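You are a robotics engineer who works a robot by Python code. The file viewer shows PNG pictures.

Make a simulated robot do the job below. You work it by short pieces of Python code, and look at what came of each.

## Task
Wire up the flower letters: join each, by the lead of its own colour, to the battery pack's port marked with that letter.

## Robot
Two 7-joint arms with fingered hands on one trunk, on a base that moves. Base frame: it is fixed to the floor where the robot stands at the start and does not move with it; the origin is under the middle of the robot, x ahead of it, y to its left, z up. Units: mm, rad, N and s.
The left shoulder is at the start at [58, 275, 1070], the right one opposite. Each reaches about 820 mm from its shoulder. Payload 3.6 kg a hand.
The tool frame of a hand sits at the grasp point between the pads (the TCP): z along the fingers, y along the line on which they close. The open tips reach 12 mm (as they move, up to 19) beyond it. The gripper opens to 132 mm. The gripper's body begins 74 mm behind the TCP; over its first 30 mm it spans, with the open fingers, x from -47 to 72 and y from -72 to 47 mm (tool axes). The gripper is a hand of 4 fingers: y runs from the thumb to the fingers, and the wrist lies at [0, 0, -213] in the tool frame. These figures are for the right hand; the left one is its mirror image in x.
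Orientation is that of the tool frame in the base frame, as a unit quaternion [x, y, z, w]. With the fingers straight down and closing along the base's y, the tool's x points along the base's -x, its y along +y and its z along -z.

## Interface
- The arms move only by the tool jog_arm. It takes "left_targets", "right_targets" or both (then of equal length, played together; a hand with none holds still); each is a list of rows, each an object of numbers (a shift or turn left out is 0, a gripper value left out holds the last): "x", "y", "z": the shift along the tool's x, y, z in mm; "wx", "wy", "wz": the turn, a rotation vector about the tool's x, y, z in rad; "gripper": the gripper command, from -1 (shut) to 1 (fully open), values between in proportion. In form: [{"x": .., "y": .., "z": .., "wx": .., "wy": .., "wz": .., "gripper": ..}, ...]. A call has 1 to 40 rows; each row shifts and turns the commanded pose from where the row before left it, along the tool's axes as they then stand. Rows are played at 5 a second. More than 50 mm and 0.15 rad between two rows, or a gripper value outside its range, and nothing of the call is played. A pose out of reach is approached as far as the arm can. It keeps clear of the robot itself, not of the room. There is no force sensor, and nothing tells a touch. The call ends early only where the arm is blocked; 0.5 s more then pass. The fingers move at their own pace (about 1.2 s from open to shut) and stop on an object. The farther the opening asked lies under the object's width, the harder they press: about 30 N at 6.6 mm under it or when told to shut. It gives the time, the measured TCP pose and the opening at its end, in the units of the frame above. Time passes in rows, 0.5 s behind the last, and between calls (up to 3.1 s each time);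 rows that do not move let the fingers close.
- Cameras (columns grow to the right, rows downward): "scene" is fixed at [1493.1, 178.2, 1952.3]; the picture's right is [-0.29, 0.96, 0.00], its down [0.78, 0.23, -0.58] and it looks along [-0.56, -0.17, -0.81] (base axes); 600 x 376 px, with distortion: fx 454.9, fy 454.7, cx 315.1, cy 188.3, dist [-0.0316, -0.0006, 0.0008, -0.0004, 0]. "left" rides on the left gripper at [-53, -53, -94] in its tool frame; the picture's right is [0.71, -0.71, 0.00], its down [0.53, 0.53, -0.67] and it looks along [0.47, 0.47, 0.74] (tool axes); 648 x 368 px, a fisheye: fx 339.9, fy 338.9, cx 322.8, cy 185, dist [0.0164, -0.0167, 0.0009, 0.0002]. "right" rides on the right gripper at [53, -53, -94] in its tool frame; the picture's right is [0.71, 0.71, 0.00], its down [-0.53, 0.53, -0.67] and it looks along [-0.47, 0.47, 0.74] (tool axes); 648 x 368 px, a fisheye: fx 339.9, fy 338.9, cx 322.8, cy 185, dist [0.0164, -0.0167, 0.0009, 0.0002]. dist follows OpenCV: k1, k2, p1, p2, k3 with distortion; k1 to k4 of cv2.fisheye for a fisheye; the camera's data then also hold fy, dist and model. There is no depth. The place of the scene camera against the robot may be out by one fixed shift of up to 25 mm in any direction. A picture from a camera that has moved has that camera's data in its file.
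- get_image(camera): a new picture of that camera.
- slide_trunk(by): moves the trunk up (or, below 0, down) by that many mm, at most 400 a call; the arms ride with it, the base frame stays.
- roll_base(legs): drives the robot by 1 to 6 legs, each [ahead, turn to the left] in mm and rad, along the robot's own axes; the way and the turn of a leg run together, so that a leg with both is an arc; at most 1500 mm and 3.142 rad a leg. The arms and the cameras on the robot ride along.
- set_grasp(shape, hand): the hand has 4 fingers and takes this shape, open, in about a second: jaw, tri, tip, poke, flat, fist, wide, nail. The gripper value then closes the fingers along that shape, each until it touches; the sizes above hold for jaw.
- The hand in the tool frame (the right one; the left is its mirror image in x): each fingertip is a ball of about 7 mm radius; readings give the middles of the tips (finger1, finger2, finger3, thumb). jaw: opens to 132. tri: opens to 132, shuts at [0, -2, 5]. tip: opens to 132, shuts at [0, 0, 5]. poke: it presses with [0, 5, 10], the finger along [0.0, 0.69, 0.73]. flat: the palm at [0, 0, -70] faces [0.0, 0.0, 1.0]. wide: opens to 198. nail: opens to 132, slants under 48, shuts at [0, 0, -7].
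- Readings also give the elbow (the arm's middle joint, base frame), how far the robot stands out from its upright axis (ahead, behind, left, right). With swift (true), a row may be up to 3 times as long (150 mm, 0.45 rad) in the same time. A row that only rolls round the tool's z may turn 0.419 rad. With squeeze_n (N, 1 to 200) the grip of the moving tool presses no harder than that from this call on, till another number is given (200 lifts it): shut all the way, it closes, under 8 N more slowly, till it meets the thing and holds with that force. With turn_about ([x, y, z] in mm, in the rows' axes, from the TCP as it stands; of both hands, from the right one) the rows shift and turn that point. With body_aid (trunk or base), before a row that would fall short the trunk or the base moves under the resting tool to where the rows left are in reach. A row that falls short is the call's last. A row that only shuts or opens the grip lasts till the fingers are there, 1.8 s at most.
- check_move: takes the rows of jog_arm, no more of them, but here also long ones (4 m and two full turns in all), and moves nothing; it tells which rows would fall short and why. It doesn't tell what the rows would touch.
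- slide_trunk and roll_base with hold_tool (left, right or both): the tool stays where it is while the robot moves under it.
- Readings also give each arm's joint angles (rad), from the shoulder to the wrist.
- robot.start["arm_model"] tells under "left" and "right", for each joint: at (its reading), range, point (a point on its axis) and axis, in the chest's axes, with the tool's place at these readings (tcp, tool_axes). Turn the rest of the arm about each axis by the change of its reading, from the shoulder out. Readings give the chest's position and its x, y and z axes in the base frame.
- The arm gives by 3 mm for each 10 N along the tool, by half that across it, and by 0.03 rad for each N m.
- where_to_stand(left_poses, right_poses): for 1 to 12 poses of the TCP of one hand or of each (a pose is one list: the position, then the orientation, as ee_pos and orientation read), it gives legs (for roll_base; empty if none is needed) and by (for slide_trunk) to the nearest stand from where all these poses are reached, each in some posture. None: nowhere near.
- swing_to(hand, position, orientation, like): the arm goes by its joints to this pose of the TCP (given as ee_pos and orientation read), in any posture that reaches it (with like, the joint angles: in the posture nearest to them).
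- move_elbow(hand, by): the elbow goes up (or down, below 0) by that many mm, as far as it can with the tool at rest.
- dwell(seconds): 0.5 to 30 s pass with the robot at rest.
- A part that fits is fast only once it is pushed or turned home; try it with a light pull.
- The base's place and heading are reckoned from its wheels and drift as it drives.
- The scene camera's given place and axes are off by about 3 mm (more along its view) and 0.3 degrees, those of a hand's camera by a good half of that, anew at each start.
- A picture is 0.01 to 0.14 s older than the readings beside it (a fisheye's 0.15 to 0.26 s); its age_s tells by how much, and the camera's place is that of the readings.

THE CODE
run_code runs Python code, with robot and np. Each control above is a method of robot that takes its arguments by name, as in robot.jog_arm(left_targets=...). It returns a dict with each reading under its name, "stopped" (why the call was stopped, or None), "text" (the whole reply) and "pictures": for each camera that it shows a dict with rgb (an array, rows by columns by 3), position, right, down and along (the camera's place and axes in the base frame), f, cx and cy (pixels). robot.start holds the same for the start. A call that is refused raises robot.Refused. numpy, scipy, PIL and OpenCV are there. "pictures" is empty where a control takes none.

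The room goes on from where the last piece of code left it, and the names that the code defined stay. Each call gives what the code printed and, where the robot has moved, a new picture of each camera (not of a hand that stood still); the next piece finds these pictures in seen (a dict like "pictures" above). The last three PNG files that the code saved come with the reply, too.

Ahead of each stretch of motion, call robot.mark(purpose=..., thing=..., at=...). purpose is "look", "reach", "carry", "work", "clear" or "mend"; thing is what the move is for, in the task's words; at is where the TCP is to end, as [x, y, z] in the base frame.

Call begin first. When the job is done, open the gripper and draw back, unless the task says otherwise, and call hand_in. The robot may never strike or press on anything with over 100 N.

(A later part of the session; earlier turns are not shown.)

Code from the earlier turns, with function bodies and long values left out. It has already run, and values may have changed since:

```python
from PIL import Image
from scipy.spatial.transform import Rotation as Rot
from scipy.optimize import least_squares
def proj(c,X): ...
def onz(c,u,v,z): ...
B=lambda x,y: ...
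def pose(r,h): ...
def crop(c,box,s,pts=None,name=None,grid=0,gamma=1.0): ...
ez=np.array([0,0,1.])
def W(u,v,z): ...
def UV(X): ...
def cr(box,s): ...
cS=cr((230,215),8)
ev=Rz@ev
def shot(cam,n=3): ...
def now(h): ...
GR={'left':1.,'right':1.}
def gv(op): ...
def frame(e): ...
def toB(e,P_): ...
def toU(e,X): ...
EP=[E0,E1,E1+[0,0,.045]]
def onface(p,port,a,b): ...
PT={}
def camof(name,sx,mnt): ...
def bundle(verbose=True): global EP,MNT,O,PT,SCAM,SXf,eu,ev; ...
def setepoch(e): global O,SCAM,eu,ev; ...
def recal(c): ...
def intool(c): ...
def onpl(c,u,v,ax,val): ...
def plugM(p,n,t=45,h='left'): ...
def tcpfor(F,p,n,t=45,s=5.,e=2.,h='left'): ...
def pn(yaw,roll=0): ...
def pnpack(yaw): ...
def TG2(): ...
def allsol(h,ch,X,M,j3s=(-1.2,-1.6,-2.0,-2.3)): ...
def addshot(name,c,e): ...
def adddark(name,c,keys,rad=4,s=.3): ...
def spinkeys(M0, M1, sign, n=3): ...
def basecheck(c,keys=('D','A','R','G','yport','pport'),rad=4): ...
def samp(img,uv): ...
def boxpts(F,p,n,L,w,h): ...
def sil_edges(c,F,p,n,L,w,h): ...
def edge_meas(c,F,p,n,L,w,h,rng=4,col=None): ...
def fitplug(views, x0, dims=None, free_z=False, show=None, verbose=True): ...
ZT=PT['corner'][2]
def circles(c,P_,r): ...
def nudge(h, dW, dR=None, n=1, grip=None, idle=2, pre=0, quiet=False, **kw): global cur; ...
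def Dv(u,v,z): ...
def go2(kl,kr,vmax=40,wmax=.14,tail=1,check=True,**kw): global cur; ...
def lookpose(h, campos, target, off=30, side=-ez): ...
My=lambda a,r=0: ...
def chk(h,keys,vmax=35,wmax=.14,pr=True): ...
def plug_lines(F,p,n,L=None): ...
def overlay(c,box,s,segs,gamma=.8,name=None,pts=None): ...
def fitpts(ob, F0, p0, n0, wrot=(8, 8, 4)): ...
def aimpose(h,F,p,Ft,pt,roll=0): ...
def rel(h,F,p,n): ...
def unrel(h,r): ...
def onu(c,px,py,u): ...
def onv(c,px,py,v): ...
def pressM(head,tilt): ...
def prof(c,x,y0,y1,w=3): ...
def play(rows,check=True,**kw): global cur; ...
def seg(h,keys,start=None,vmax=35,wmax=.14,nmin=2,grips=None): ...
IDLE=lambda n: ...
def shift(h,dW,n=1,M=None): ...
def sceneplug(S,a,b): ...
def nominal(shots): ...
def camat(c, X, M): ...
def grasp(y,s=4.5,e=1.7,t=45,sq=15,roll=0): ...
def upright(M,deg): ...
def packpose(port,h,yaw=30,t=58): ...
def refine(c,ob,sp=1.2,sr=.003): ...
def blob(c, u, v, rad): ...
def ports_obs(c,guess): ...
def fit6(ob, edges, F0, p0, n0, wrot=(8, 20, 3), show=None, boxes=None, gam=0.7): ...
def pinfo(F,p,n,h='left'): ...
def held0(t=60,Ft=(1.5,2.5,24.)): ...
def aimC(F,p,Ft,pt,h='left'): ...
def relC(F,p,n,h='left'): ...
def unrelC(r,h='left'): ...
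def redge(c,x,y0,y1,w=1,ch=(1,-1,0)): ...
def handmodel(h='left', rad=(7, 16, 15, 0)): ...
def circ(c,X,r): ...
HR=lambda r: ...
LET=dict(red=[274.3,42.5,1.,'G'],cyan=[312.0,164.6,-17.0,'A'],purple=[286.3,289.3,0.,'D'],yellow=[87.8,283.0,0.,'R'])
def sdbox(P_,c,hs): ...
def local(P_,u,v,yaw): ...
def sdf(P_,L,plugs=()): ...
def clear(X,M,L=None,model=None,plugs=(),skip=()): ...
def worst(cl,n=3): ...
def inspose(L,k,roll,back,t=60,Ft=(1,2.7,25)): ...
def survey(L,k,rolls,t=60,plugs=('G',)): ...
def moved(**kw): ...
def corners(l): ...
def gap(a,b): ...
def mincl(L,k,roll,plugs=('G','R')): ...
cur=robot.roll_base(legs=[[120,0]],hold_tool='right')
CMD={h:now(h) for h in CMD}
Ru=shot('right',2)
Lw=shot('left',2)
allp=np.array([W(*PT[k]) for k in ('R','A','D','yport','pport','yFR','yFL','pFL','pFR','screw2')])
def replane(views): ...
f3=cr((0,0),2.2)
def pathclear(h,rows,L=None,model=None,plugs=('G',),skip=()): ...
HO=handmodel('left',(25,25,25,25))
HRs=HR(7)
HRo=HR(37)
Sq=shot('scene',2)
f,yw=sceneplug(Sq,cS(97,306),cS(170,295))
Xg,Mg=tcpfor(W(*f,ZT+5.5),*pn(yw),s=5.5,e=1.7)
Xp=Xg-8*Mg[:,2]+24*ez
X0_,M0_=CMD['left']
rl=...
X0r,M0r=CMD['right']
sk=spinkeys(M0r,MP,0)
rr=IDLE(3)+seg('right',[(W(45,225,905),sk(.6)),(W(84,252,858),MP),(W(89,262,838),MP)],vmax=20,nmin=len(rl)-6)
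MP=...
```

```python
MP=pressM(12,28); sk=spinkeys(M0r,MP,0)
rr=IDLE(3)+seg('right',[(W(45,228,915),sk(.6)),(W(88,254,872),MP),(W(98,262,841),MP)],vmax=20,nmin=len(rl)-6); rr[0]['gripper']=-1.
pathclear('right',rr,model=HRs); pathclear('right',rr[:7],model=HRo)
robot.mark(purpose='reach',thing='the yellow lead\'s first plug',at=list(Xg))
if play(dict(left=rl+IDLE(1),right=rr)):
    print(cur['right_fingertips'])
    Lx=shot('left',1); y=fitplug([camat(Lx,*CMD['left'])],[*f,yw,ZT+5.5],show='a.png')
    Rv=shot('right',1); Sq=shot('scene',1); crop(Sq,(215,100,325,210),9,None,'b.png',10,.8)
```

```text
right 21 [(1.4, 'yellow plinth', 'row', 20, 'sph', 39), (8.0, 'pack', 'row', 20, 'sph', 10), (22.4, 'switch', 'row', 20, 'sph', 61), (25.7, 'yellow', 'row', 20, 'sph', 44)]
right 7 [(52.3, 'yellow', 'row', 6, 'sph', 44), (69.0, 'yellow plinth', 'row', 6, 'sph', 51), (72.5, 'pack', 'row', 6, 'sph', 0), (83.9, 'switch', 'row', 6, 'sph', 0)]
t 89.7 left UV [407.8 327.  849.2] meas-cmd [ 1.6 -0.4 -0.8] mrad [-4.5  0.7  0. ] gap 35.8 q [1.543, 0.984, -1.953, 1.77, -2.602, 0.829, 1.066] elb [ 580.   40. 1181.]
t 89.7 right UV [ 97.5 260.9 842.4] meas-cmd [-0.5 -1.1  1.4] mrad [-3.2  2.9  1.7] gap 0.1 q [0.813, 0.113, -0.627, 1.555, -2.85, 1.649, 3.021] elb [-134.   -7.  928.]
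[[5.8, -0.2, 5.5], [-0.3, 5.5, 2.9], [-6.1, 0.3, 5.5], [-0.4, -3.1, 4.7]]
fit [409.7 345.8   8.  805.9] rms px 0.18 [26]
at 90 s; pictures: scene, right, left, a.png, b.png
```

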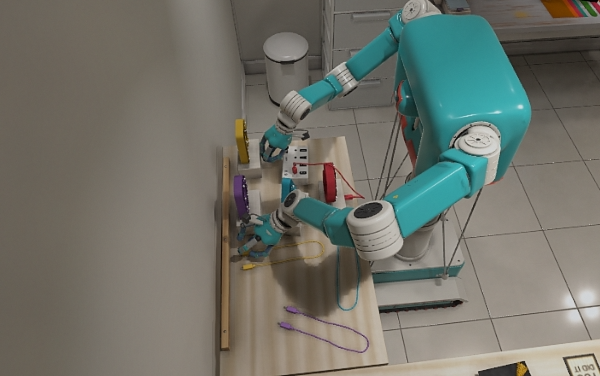

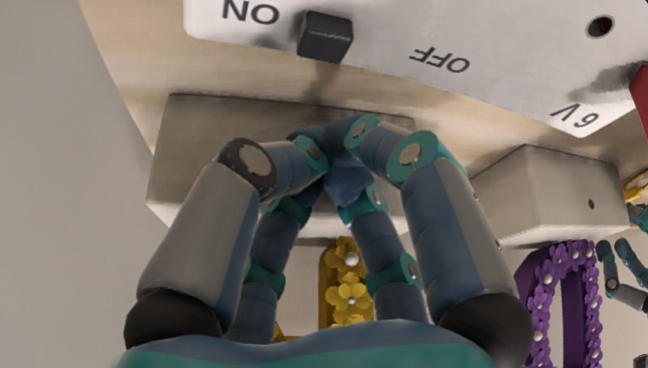

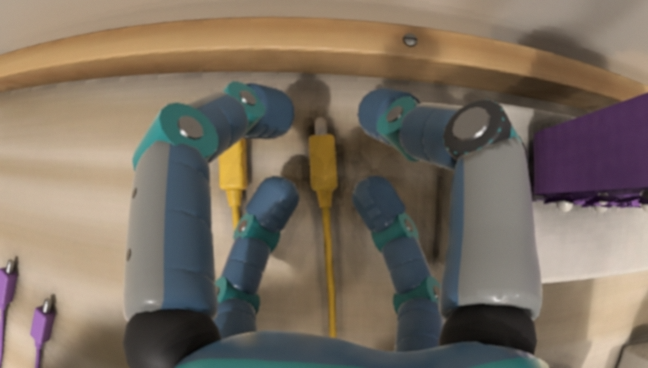

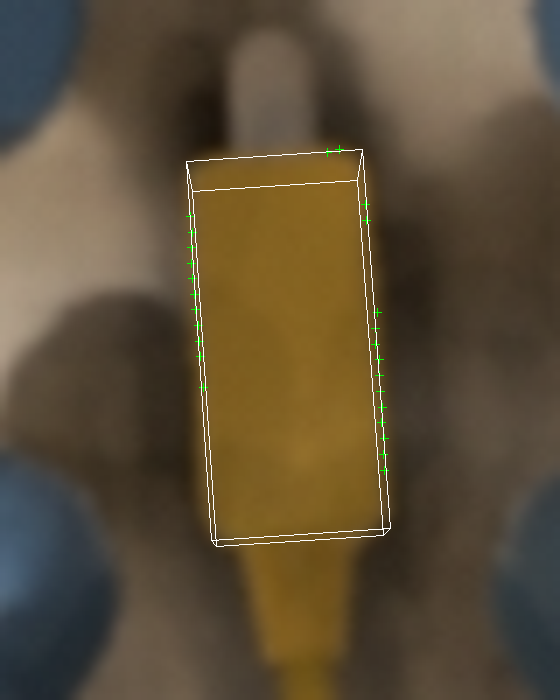

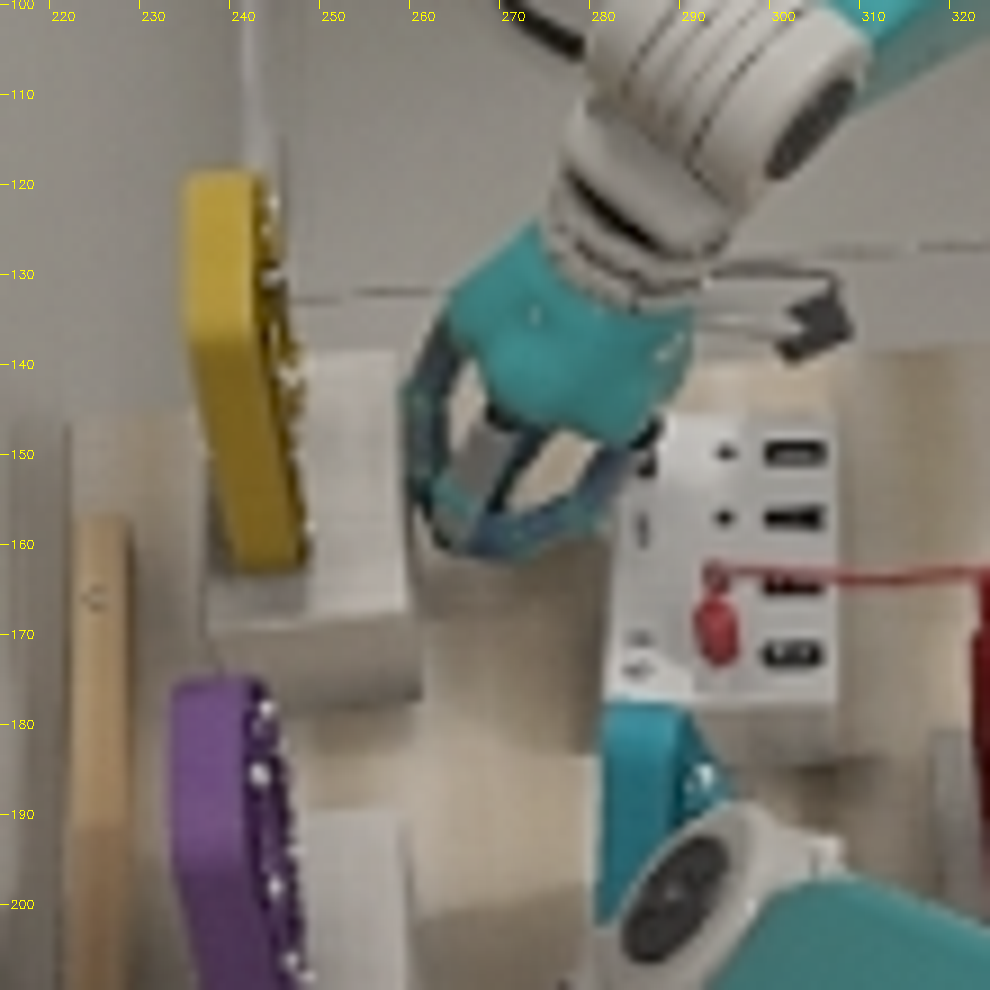

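```python
robot.mark(purpose='work',thing='the yellow R, slid back against the rail',at=list(W(98,299,841)))
play(dict(right=seg('right',[(CMD['right'][0]+36*ev,MP)],vmax=6)+IDLE(1)))
Sr=shot('scene',2); Rw=shot('right',1); crop(Sr,(215,100,325,210),9,None,'b.png',10,.8)
```

```text
t 91.6 right UV [ 97.9 293.9 841.5] meas-cmd [-0.1 -4.1  0.5] mrad [-2.5  5.6 -0.1] gap 0.1 q [0.885, 0.098, -0.597, 1.391, -2.824, 1.564, 2.974] elb [-126.   10.  947.]
at 92 s; pictures: scene, right, b.png
```

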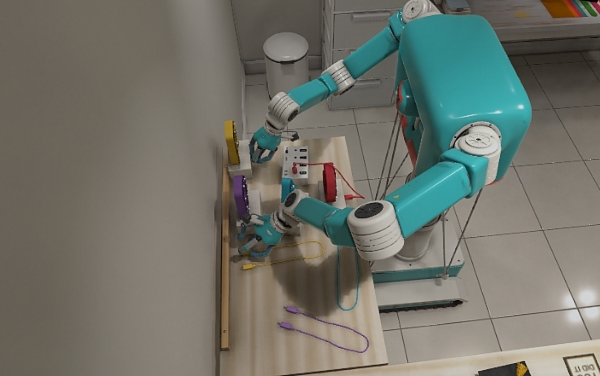

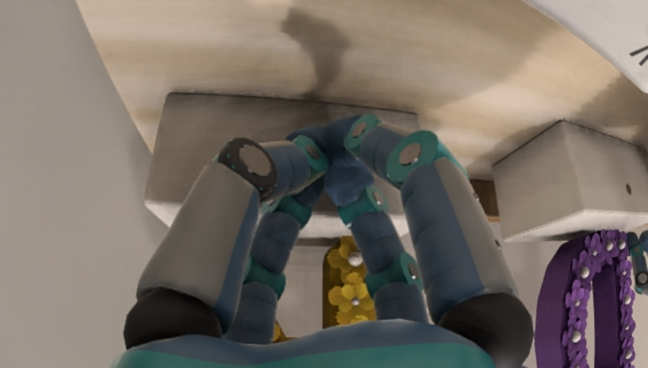

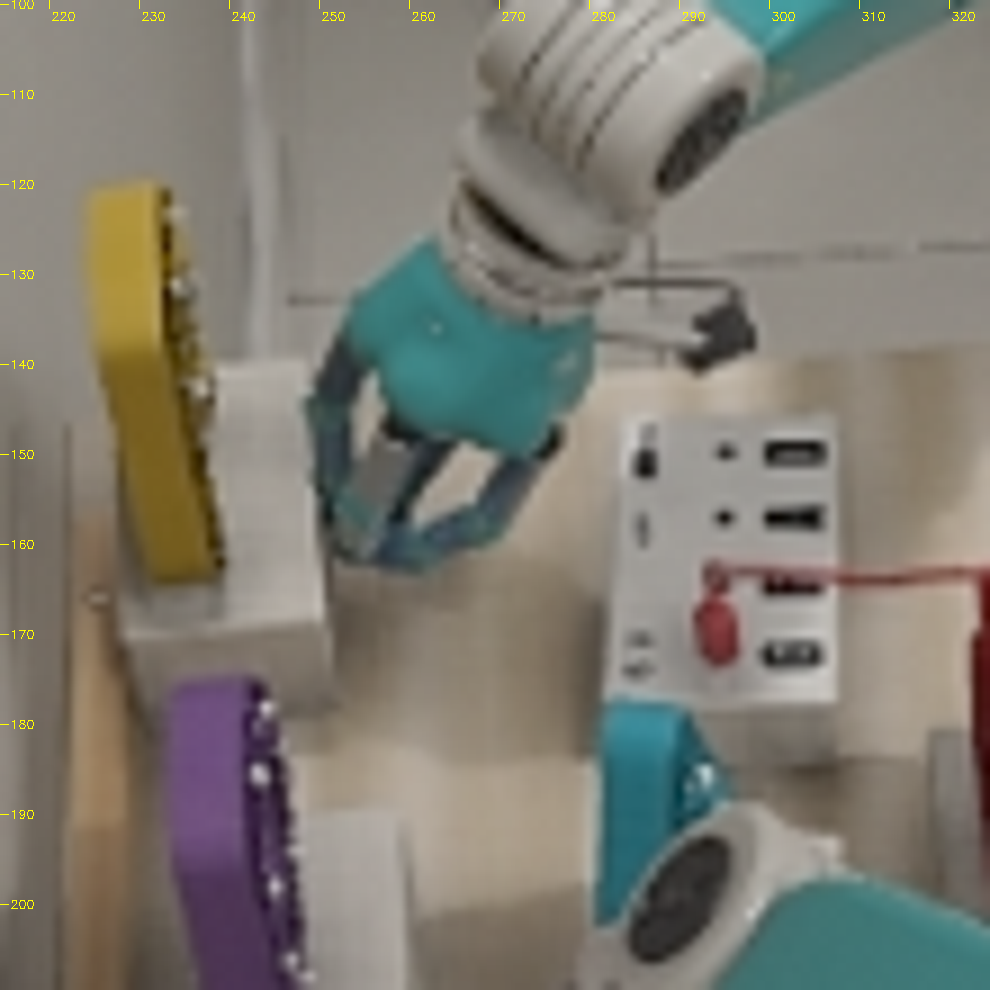

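```python
for p_ in [(249.4,167.9),(227.7,170.3),(248.3,139.6)]: print(UV(onz(Sr,*p_,852.7)))
print('before',UV(onz(Sq,*B(326,460),852.7)),UV(onz(Sq,*B(141,478),852.7)))
Rw2=camat(Rw,*now('right')); print([UV(onz(Rw2,*p_,ZT)) for p_ in [(168,93),(415,115)]],[UV(onz(camat(Rv,*pose(Rv['state'],'right')[:1],pose(Rv['state'],'right')[1].as_matrix()),*p_,ZT)) for p_ in [(170,94),(413,118)]])
import inspect
src_em=edge_meas
def edge_meas(c,F,p,n,L,w,h,rng=4,col=None):
    V=boxpts(F,p,n,L,w,h); img=c['rgb'].astype(float); out=[]; cen=proj(c,V.mean(0))[0]
    if col is None: col=samp(img,proj(c,F-8*p+h/2*n))[0]
    cn=col/np.linalg.norm(col)
    for i,j in sil_edges(c,F,p,n,L,w,h):
        a,b=proj(c,V[[i,j]]); ln=np.linalg.norm(b-a)
        if ln<7: continue
        lat=abs(i-j)==2; rear=i>=4 and j>=4
        ks=np.linspace(.12,.88,max(3,int(ln/3))) if not lat else ([.1,.15,.85,.9] if rear else [.13,.2,.8,.87])
        if rear and not lat: continue
        for k in ks:
            q=proj(c,V[i]+(V[j]-V[i])*k)[0]; nn=np.array([(b-a)[1],-(b-a)[0]])/ln
            if nn@(q-cen)<0: nn=-nn
            ts=np.arange(-rng-1.5,rng+1.51,.25); pr=samp(img,q+ts[:,None]*nn)
            ci=pr[:3].mean(0); co=pr[-3:].mean(0); ni=ci/np.linalg.norm(ci); no=co/np.linalg.norm(co)
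            if ni@cn<.985 or no@cn>.992 or (co[2]>co[0]*1.1): continue
            d=cn-no*(cn@no); s=pr@d; g=-np.gradient(s); m=np.argmax(g); sel=(np.abs(ts-ts[m])<=2.5); gw=np.clip(g[sel]-.2*g[m],0,None)
            out.append((i,j,k,q+nn*(gw@ts[sel]/gw.sum()),nn))
    return out
Lx=shot('left',2); y=fitplug([camat(Lx,*CMD['left'])],[*y[:3],ZT+5.5],show='a.png')
```

```text
[146.7 314.8 852.7]
[148.9 380.1 852.7]
[ 31.4 315.9 852.7]
before [147.  281.9 852.7] [148.2 351.6 852.7]
[array([ 30.7, 318.7, 800.4]), array([149.1, 314.9, 800.4])] [array([ 30.9, 287.8, 800.4]), array([150. , 286.3, 800.4])]
fit [409.9 346.7   8.  805.9] rms px 0.46 [38]
at 92 s; pictures: a.png
```

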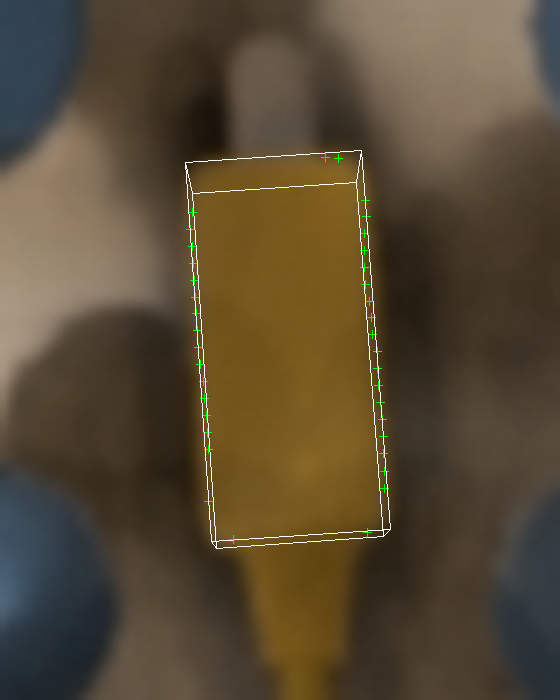

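```python
LET['yellow']=[88.8,315.2,0.,'R']
XR4,MR4=lookpose('right',W(-150,235,932),W(100,250,850),off=27); print(UV(XR4))
X0r,M0r=CMD['right']; sk=spinkeys(M0r,MR4,0)
rr=seg('right',[(X0r+Dv(-3,-16,14),M0r),(W(55,262,905),sk(.35)),(XR4,MR4)],vmax=35); rr[4]['gripper']=1.
pathclear('right',rr,model=HRs)
robot.mark(purpose='clear',thing='the yellow R',at=list(XR4))
play(dict(right=rr+IDLE(1)))
Lx=shot('left',2); y=fitplug([camat(Lx,*CMD['left'])],[*y[:3],ZT+5.5]); y[2]-=1; y[1]-=.4
robot.mark(purpose='reach',thing='the yellow lead\'s first plug',at=list(Xg))
grasp(y,s=5.5); print(cur['left_fingertips']); Lp=shot('left',1)
robot.mark(purpose='carry',thing='the yellow lead\'s first plug, to the yellow R',at=list(W(88,292,853)))
play(dict(left=shift('left',Dv(1,-4,20),3)+IDLE(1))); print(cur['left_fingertips']); Lq=shot('left',1)
a=crop(Lp,(260,80,390,260),5.5,None,None,20,.6); b=crop(Lq,(260,80,390,260),5.5,None,None,20,.6)
Image.fromarray(np.hstack([a,b])).save('a.png')
```

```text
[-30.8 242.2 918.3]
right 12 [(12.7, 'yellow plinth', 'row', 0, 'sph', 37), (30.4, 'pack', 'row', 0, 'sph', 10), (34.2, 'yellow', 'row', 0, 'sph', 44), (36.0, 'table', 'row', 0, 'sph', 0)]
t 94.4 right UV [-30.7 242.5 918.9] meas-cmd [0.1 0.4 0.6] mrad [-1.6 -1.1 -1. ] gap 131.8 q [0.735, 0.522, -0.218, 1.531, -1.758, 1.62, 1.459] elb [-270.  -15.  953.]
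fit [409.9 346.1   8.4 805.9] rms px 0.38 [39]
t 99.1 left UV [408.7 329.8 820.2] meas-cmd [ 1.  -1.7 -0.1] mrad [-3.2  0.9  1.6] gap 7.1 q [1.477, 0.906, -1.955, 1.682, -2.637, 0.857, 1.145] elb [ 567.   48. 1160.]
[[-6.5, -0.4, 5.1], [0.0, 12.4, 4.1], [14.4, -0.4, 4.4], [0.1, -4.9, 3.4]]
t 100.4 left UV [410.  326.3 839.2] meas-cmd [ 1.4 -1.2 -1.1] mrad [-0.5  2.9  1.7] gap 7.3 q [1.513, 0.944, -1.948, 1.738, -2.604, 0.876, 1.117] elb [ 576.   44. 1174.]
[[-6.5, -0.4, 5.1], [0.0, 12.4, 4.1], [14.4, -0.4, 4.4], [-0.4, -3.7, 3.2]]
at 100 s; pictures: scene, right, left, a.png
```

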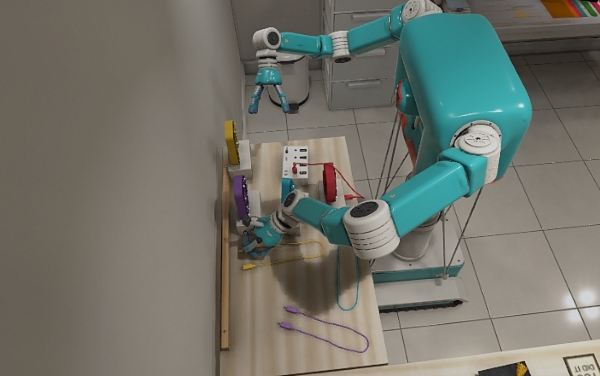

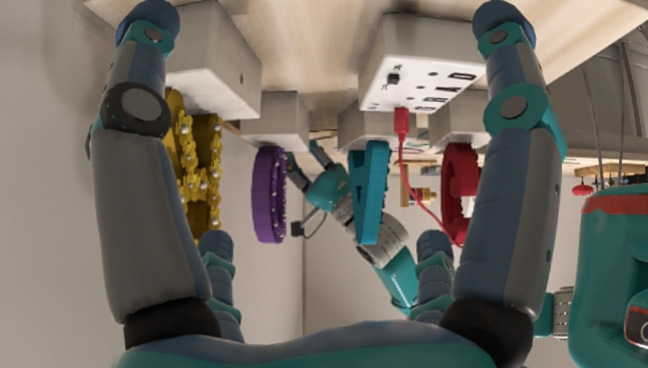

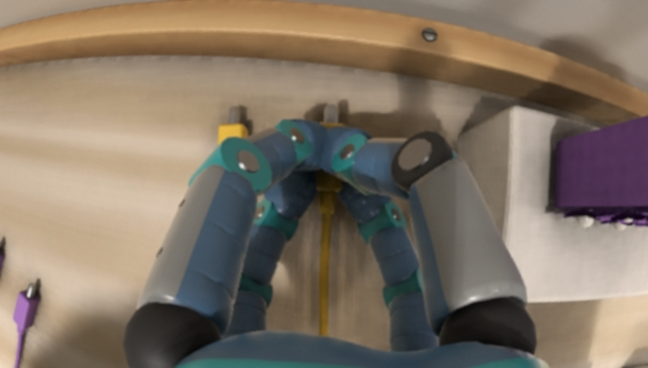

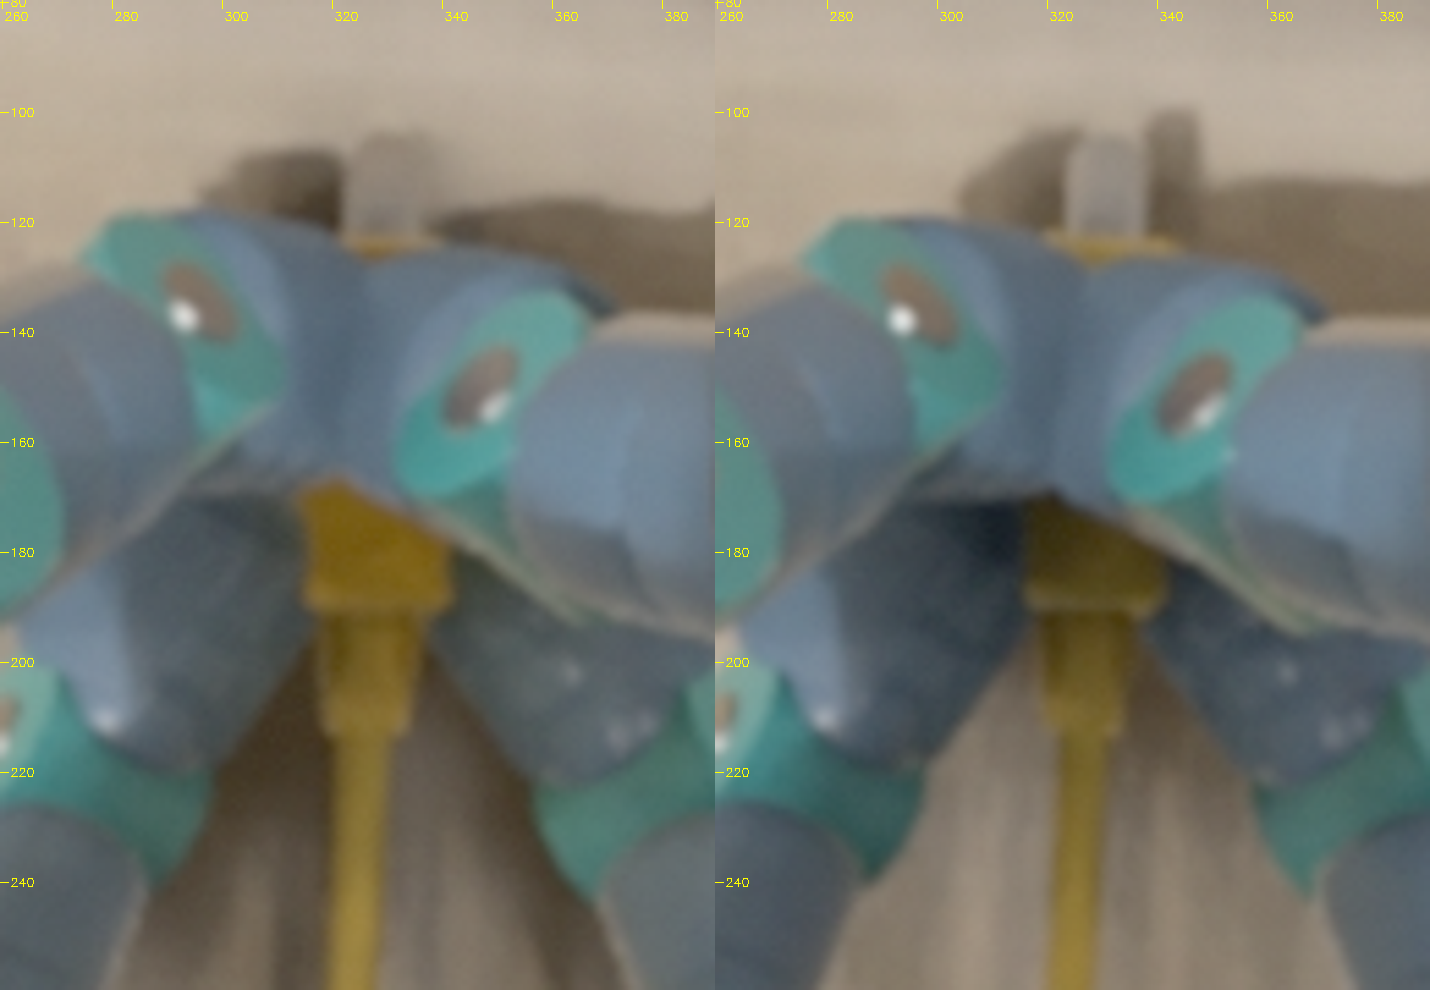

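```python
Mt_=lambda yaw,t=45,roll=0:plugM(*pn(yaw,roll),t)[0]
kl=[(W(425,315,960),Mt_(-15)),(W(415,305,1065),Mt_(-45)),(W(280,295,1055),Mt_(-60)),(W(140,280,1010),Mt_(-35)),(W(95,272,930),Mt_(-6,48)),(W(89,268,872),Mt_(0,50))]
rows=seg('left',kl)+IDLE(2); pathclear('left',rows)
if play(dict(left=rows),check='only'):
    play(dict(left=rows[:16]),check=False); print(cur['left_fingertips'])
    Ss=shot('scene',1); Rx=shot('right',1); crop(Ss,(200,80,420,330),4.,None,'a.png',20,.8); crop(Rx,(170,30,480,330),3.4,None,'b.png',20,.8)
```

```text
left 25 [(21.0, 'pack', 'row', 22, 'sph', 27), (23.6, 'purple plinth', 'row', 0, 'sph', 44), (26.9, 'switch', 'row', 22, 'sph', 44), (30.3, 'cyan', 'row', 0, 'sph', 72)]
ok 25
t 104.4 left UV [ 158.9  281.4 1020. ] meas-cmd [ 1.5 -1.1 -0.9] mrad [-4.3  1.2  0.4] gap 7.0 q [2.438, 0.435, -2.559, 1.784, -0.717, -0.136, -0.435] elb [ 363.   -2. 1381.]
[[-6.4, 0.3, 6.6], [0.0, 12.6, 3.7], [14.4, -0.4, 4.4], [-0.3, -4.3, 3.9]]
at 105 s; pictures: scene, left, a.png, b.png
```

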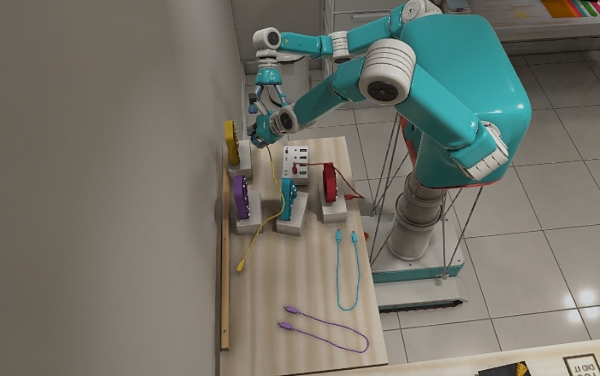

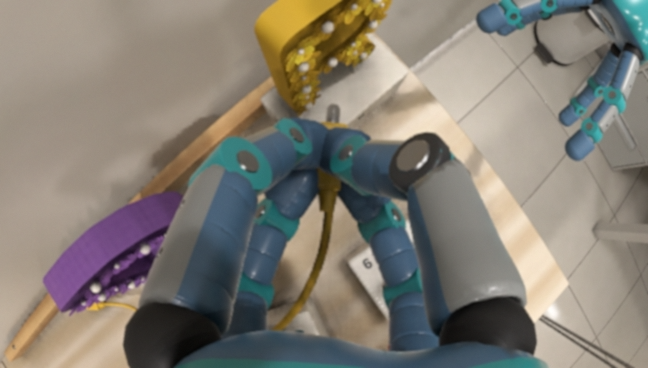

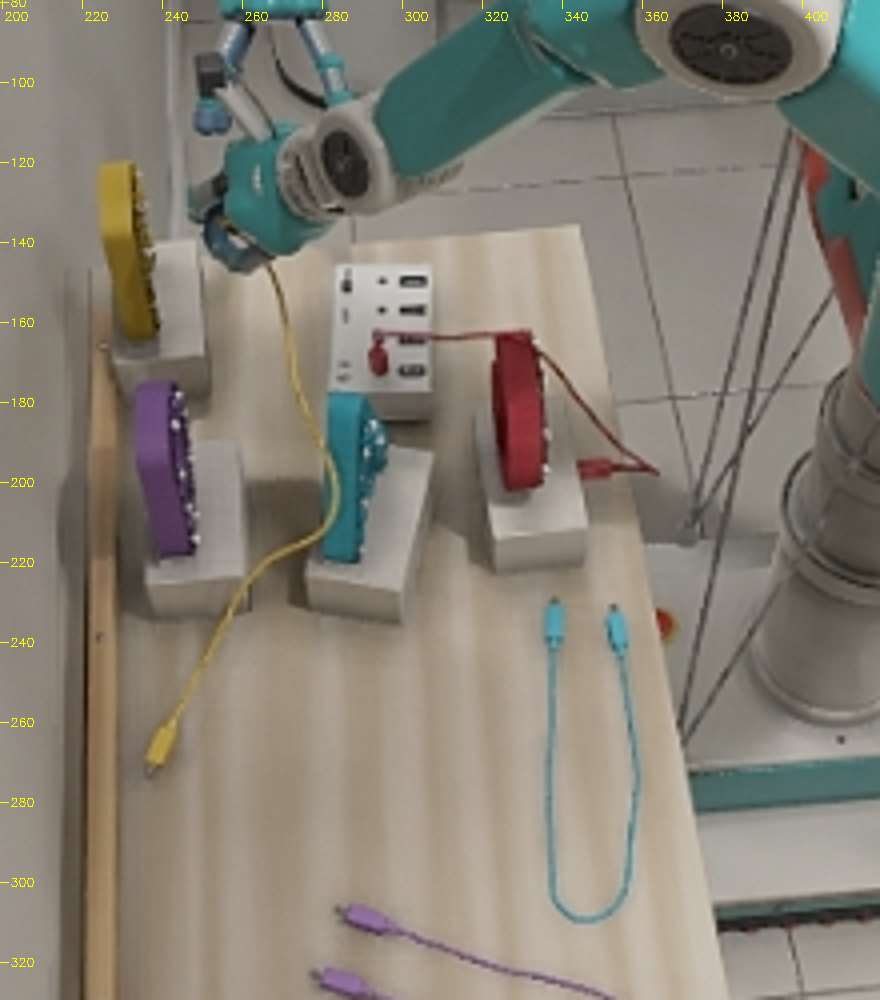

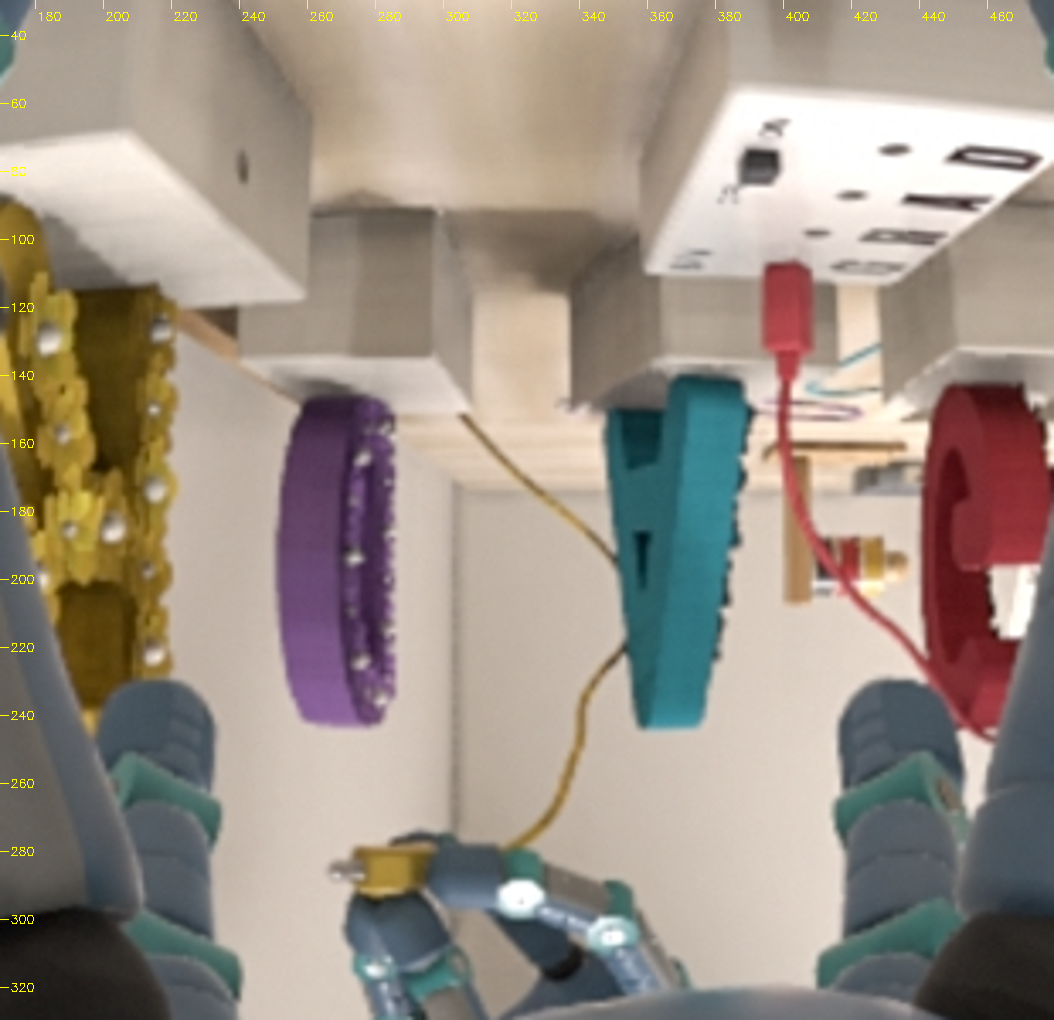

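```python
names=[n for n,v in globals().items() if callable(v) and getattr(v,'__module__',None) in (None,'__main__','builtins') or (callable(v) and hasattr(v,'__code__') and v.__code__.co_filename.startswith('<'))]
print(len(rows)); print(GR); print({h:(UV(CMD[h][0]).round(1)) for h in CMD})
print(LET); print(PT)
```

```text
Kof (c)
Rof (c)
ray (c, u, v)
proj (c, X)
onz (c, u, v, z)
tri (obs)
A (x, y)
B (x, y)
C (x, y)
avg (cam, n=8)
u8 (a)
plane_view (c, O, ex, ey, w, h, s=1.0)
pose (r, h)
tipsW (r, h)
crop (c, box, s, pts=None, name=None, grid=0, gamma=1.0)
adj (c, x)
res (x)
W (u, v, z)
UV (X)
plan (c, z, u0=800, u1=-50, v0=450, v1=-50, s=1.8, name=None, step=50)
fk (h, q, all=False)
chest (r)
ik (h, ch, X, M, q0, elb=None)
toolM (h, z, cam)
D (u, v, z)
stand (u, v, adeg, dz=0)
cand (h)
sim_legs (legs, st)
mk (p)
dark (c, u, v, rad=4, sign=-1)
cr (box, s)
bR (x, y)
cL (x, y)
aS (x, y)
xf (c, R, t)
mount (c, m)
cS (x, y)
cams (x)
shot (cam, n=3)
mkpath (keys, vmax=40, wmax=0.14, ease=True, nmin=2)
torows (X, M, poses, grip=True)
now (h)
gv (op)
rotz (M, a)
Mlet (yaw, roll, tilt=0, h='left')
Mpack (yaw, tilt=0, h='left')
sweep (h, ch, X, M, q0)
q (x, y)
rod (a, t)
fkb (h, Q)
ikb (h, Xc, Mc, Q, it=30, free=(0, 1, 3, 4, 5, 6))
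margins (h, stands, targets, q0, j3s=(-1.4, -1.7, -2.0, -2.2, -2.4))
TG (h)
status (h='left')
go (h, keys, vmax=40, wmax=0.14, check=True, grip=True, tail=0, **kw)
frame (e)
toB (e, P_)
toU (e, X)
c2R (x, y)
aL (x, y)
bL (x, y)
dL (x, y)
b2 (x, y)
onface (p, port, a, b)
camof (name, sx, mnt)
bundle (verbose=True)
setepoch (e)
recal (c)
intool (c)
onpl (c, u, v, ax, val)
plugM (p, n, t=45, h='left')
tcpfor (F, p, n, t=45, s=5.0, e=2.0, h='left')
pn (yaw, roll=0)
pnpack (yaw)
TG2 ()
allsol (h, ch, X, M, j3s=(-1.2, -1.6, -2.0, -2.3))
addshot (name, c, e)
adddark (name, c, keys, rad=4, s=0.3)
f2 (x, y)
spinkeys (M0, M1, sign, n=3)
sk (k, ks=None)
basecheck (c, keys=('D', 'A', 'R', 'G', 'yport', 'pport'), rad=4)
samp (img, uv)
boxpts (F, p, n, L, w, h)
sil_edges (c, F, p, n, L, w, h)
edge_meas (c, F, p, n, L, w, h, rng=4, col=None)
fitplug (views, x0, dims=None, free_z=False, show=None, verbose=True)
circles (c, P_, r)
nudge (h, dW, dR=None, n=1, grip=None, idle=2, pre=0, quiet=False, **kw)
Dv (u, v, z)
go2 (kl, kr, vmax=40, wmax=0.14, tail=1, check=True, **kw)
lookpose (h, campos, target, off=30, side=array([-0., -0., -1.]))
My (a, r=0)
chk (h, keys, vmax=35, wmax=0.14, pr=True)
plug_lines (F, p, n, L=None)
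overlay (c, box, s, segs, gamma=0.8, name=None, pts=None)
fitpts (ob, F0, p0, n0, wrot=(8, 8, 4))
pinfo (F, p, n, h='left')
aimpose (h, F, p, Ft, pt, roll=0)
rel (h, F, p, n)
unrel (h, r)
onu (c, px, py, u)
onv (c, px, py, v)
pressM (head, tilt)
prof (c, x, y0, y1, w=3)
seg (h, keys, start=None, vmax=35, wmax=0.14, nmin=2, grips=None)
IDLE (n)
shift (h, dW, n=1, M=None)
sceneplug (S, a, b)
nominal (shots)
camat (c, X, M)
grasp (y, s=4.5, e=1.7, t=45, sq=15, roll=0)
upright (M, deg)
packpose (port, h, yaw=30, t=58)
refine (c, ob, sp=1.2, sr=0.003)
blob (c, u, v, rad)
ports_obs (c, guess)
fit6 (ob, edges, F0, p0, n0, wrot=(8, 20, 3), show=None, boxes=None, gam=0.7)
held0 (t=60, Ft=(1.5, 2.5, 24.0))
aimC (F, p, Ft, pt, h='left')
relC (F, p, n, h='left')
unrelC (r, h='left')
redge (c, x, y0, y1, w=1, ch=(1, -1, 0))
handmodel (h='left', rad=(7, 16, 15, 0))
circ (c, X, r)
HR (r)
sdbox (P_, c, hs)
local (P_, u, v, yaw)
sdf (P_, L, plugs=())
clear (X, M, L=None, model=None, plugs=(), skip=())
worst (cl, n=3)
inspose (L, k, roll, back, t=60, Ft=(1, 2.7, 25))
survey (L, k, rolls, t=60, plugs=('G',))
moved (**kw)
corners (l)
gap (a, b)
mincl (L, k, roll, plugs=('G', 'R'))
replane (views)
f3 (x, y)
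pathclear (h, rows, L=None, model=None, plugs=('G',), skip=())
src_em (c, F, p, n, L, w, h, rng=4, col=None)
Mt_ (yaw, t=45, roll=0)
25
{'left': -1.0, 'right': 1.0}
{'left': array([ 157.4,  282.4, 1020.9]), 'right': array([-30.8, 242.2, 918.3])}
{'red': [274.3, 42.5, 1.0, 'G'], 'cyan': [312.0, 164.6, -17.0, 'A'], 'purple': [286.3, 289.3, 0.0, 'D'], 'yellow': [88.8, 315.2, 0.0, 'R']}
{'D': array([ 78.7, 170.2, 840.4]), 'A': array([108.5, 173.2, 840.4]), 'R': array([138.2, 176.3, 840.5]), 'G': array([168. , 179.3, 840.5]), 'corner': array([ -0.9,   2.9, 800.4]), 'yFR': array([ 28.9, 283. , 853.1]), 'yFL': array([146.2, 283.3, 853.2]), 'yport': array([ 87.1, 282.5, 838.4]), 'tBR': array([ -0.5, 406.7, 800.4]), 'c1': array([381. ,  74.5, 806.6]), 'c2': array([391.1,  34. , 806.4]), 'p1': array([585. , 224.6, 806.8]), 'cFL': array([367.6, 181.7, 852.6]), 'cBL': array([346.6, 246.1, 853.1]), 'rBL': array([332.2, 107.2, 853.1]), 'pport': array([285.3, 289.3, 838.7]), 'pFL': array([344.7, 289.7, 853.4]), 'pFR': array([228.4, 289.5, 853. ]), 'pFLb': array([343.1, 290.5, 800.5]), 'cFR': array([256.9, 147.9, 853. ]), 'cBR': array([236.4, 212.3, 853.1]), 'y2': array([450.5, 331.3, 806.6]), 'screw': array([630.6, 390.9, 830.5]), 'cport': array([311.4, 163.9, 838.3]), 'rFR': array([215.8,  42.9, 853. ]), 'rBR': array([215. , 109.6, 853.1]), 'rFL': array([333.1,  40.8, 853.1]), 'r1f': array([493.4, 340.1, 811.4]), 'r1r': array([492.2, 315.3, 811.4]), 'screw2': array([370.9, 393.1, 830.5])}
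at 105 s; pictures: none, as the robot has not moved
```

```python
S=shot('scene',6); L_=shot('left'); R_=shot('right')
crop(S,(130,90,450,330),4,name='a.png',grid=20,gamma=.8)
Image.fromarray(np.vstack([crop(L_,(0,0,648,368),1.6,gamma=.8),crop(R_,(0,0,648,368),1.6,gamma=.8)])).save('b.png')
pathclear('left',rows[16:],plugs=('G',))
```

```text
left 9 [(21.0, 'pack', 'row', 6, 'sph', 27), (26.9, 'switch', 'row', 6, 'sph', 44), (35.5, 'yellow plinth', 'row', 6, 'sph', 0), (45.9, 'plugG', 'row', 6, 'sph', 29)]
at 105 s; pictures: a.png, b.png
```

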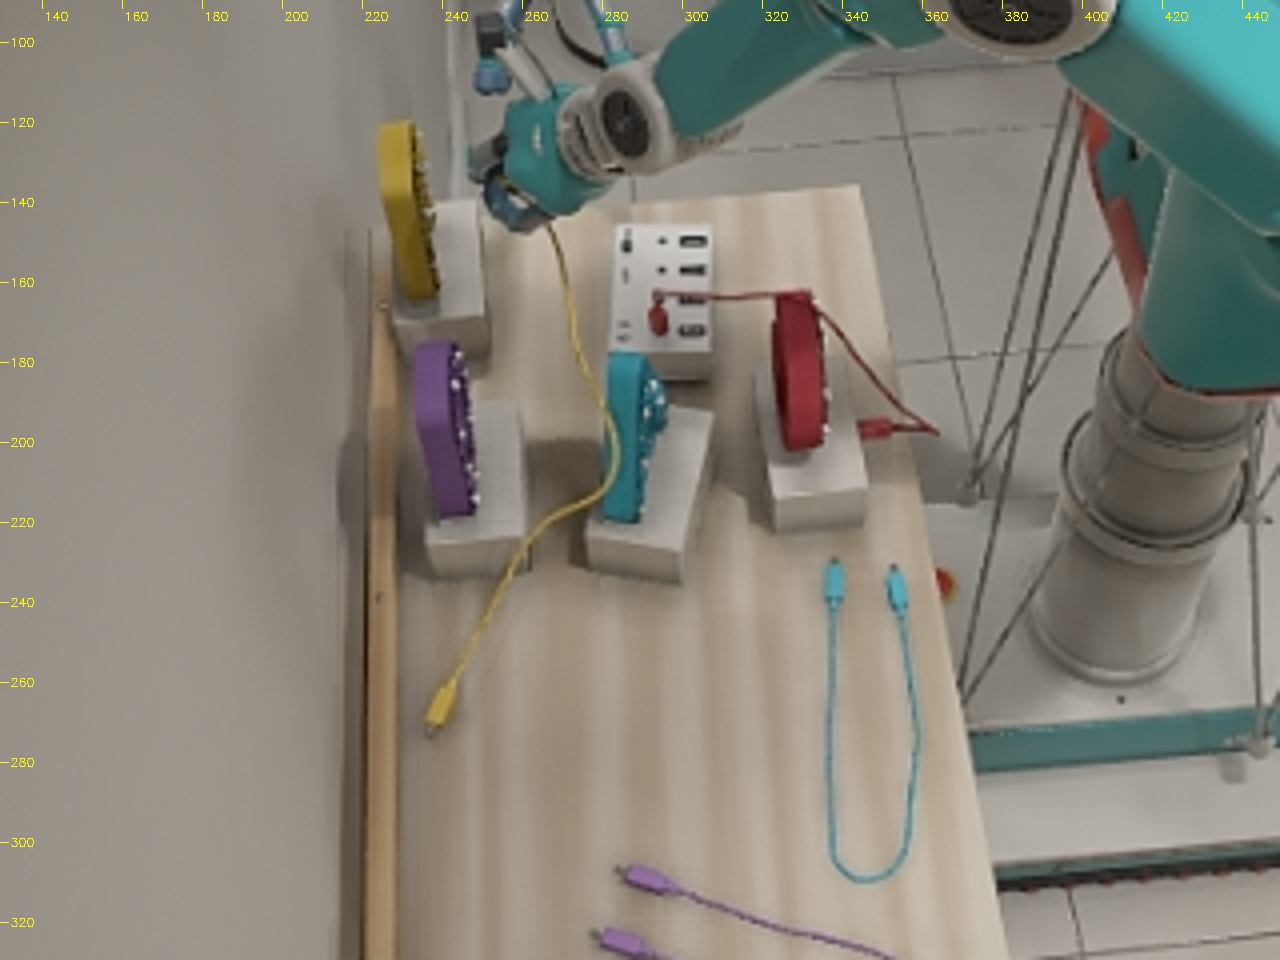

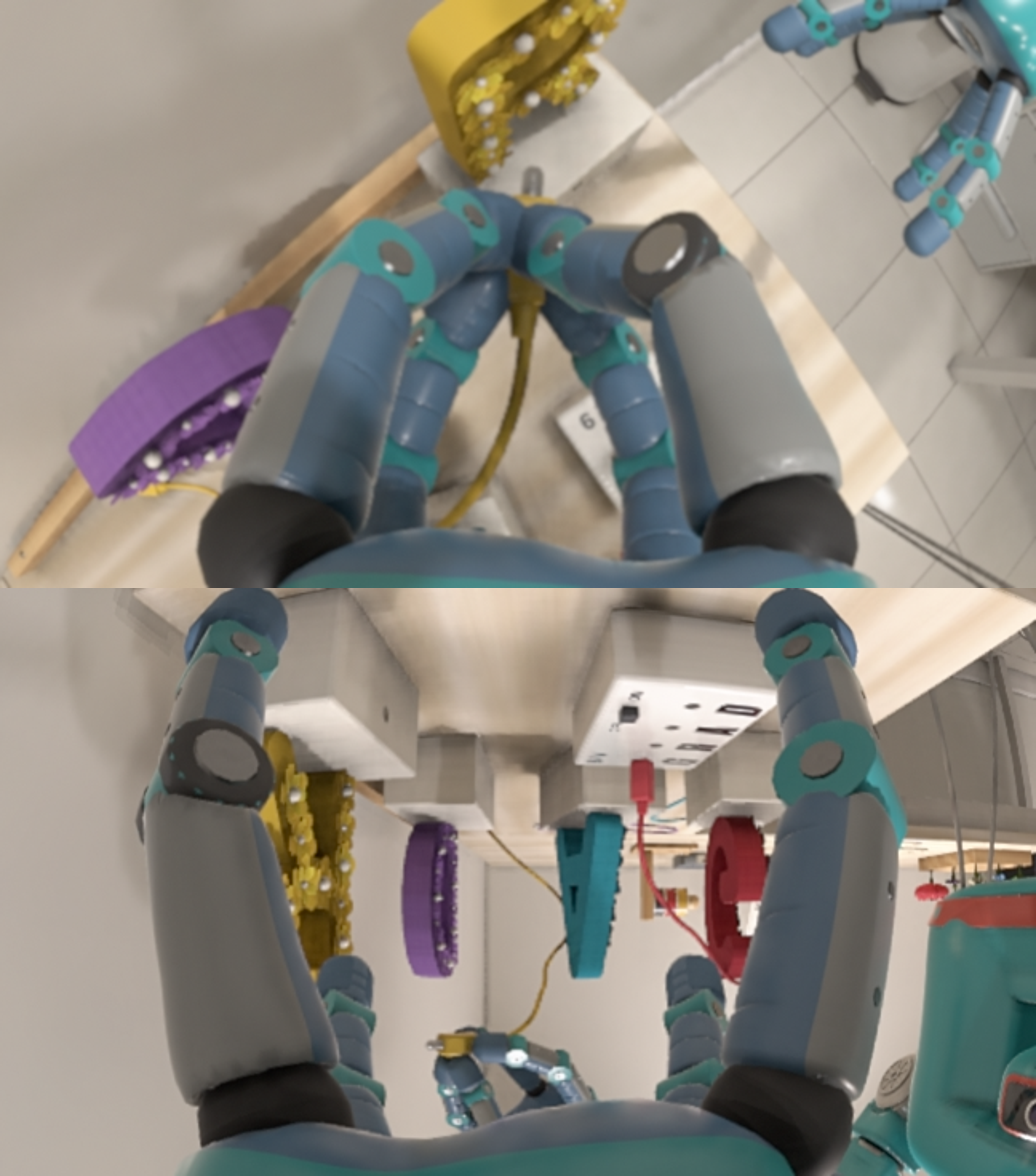

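```python
robot.mark(purpose='carry',thing='yellow lead plug to the yellow letter',at=list(map(float,W(89,268,872))))
play(dict(left=rows[16:]+IDLE(1)),check=False)
L_=shot('left'); R_=shot('right'); S=shot('scene',4)
Image.fromarray(np.hstack([crop(L_,(250,20,410,200),5,gamma=.8,grid=10),crop(R_,(200,40,360,220),5,gamma=.8,grid=10)])).save('a.png')
crop(S,(200,90,400,300),4,name='b.png',gamma=.8)
```

```text
t 108.7 left UV [ 89.3 267.  871.7] meas-cmd [ 0.3 -1.  -0.3] mrad [-3.6 -0.8 -2.6] gap 6.5 q [1.899, 0.105, -2.059, 1.491, 0.899, -1.068, -1.71] elb [ 299.   65. 1206.]
at 109 s; pictures: scene, left, a.png, b.png
```

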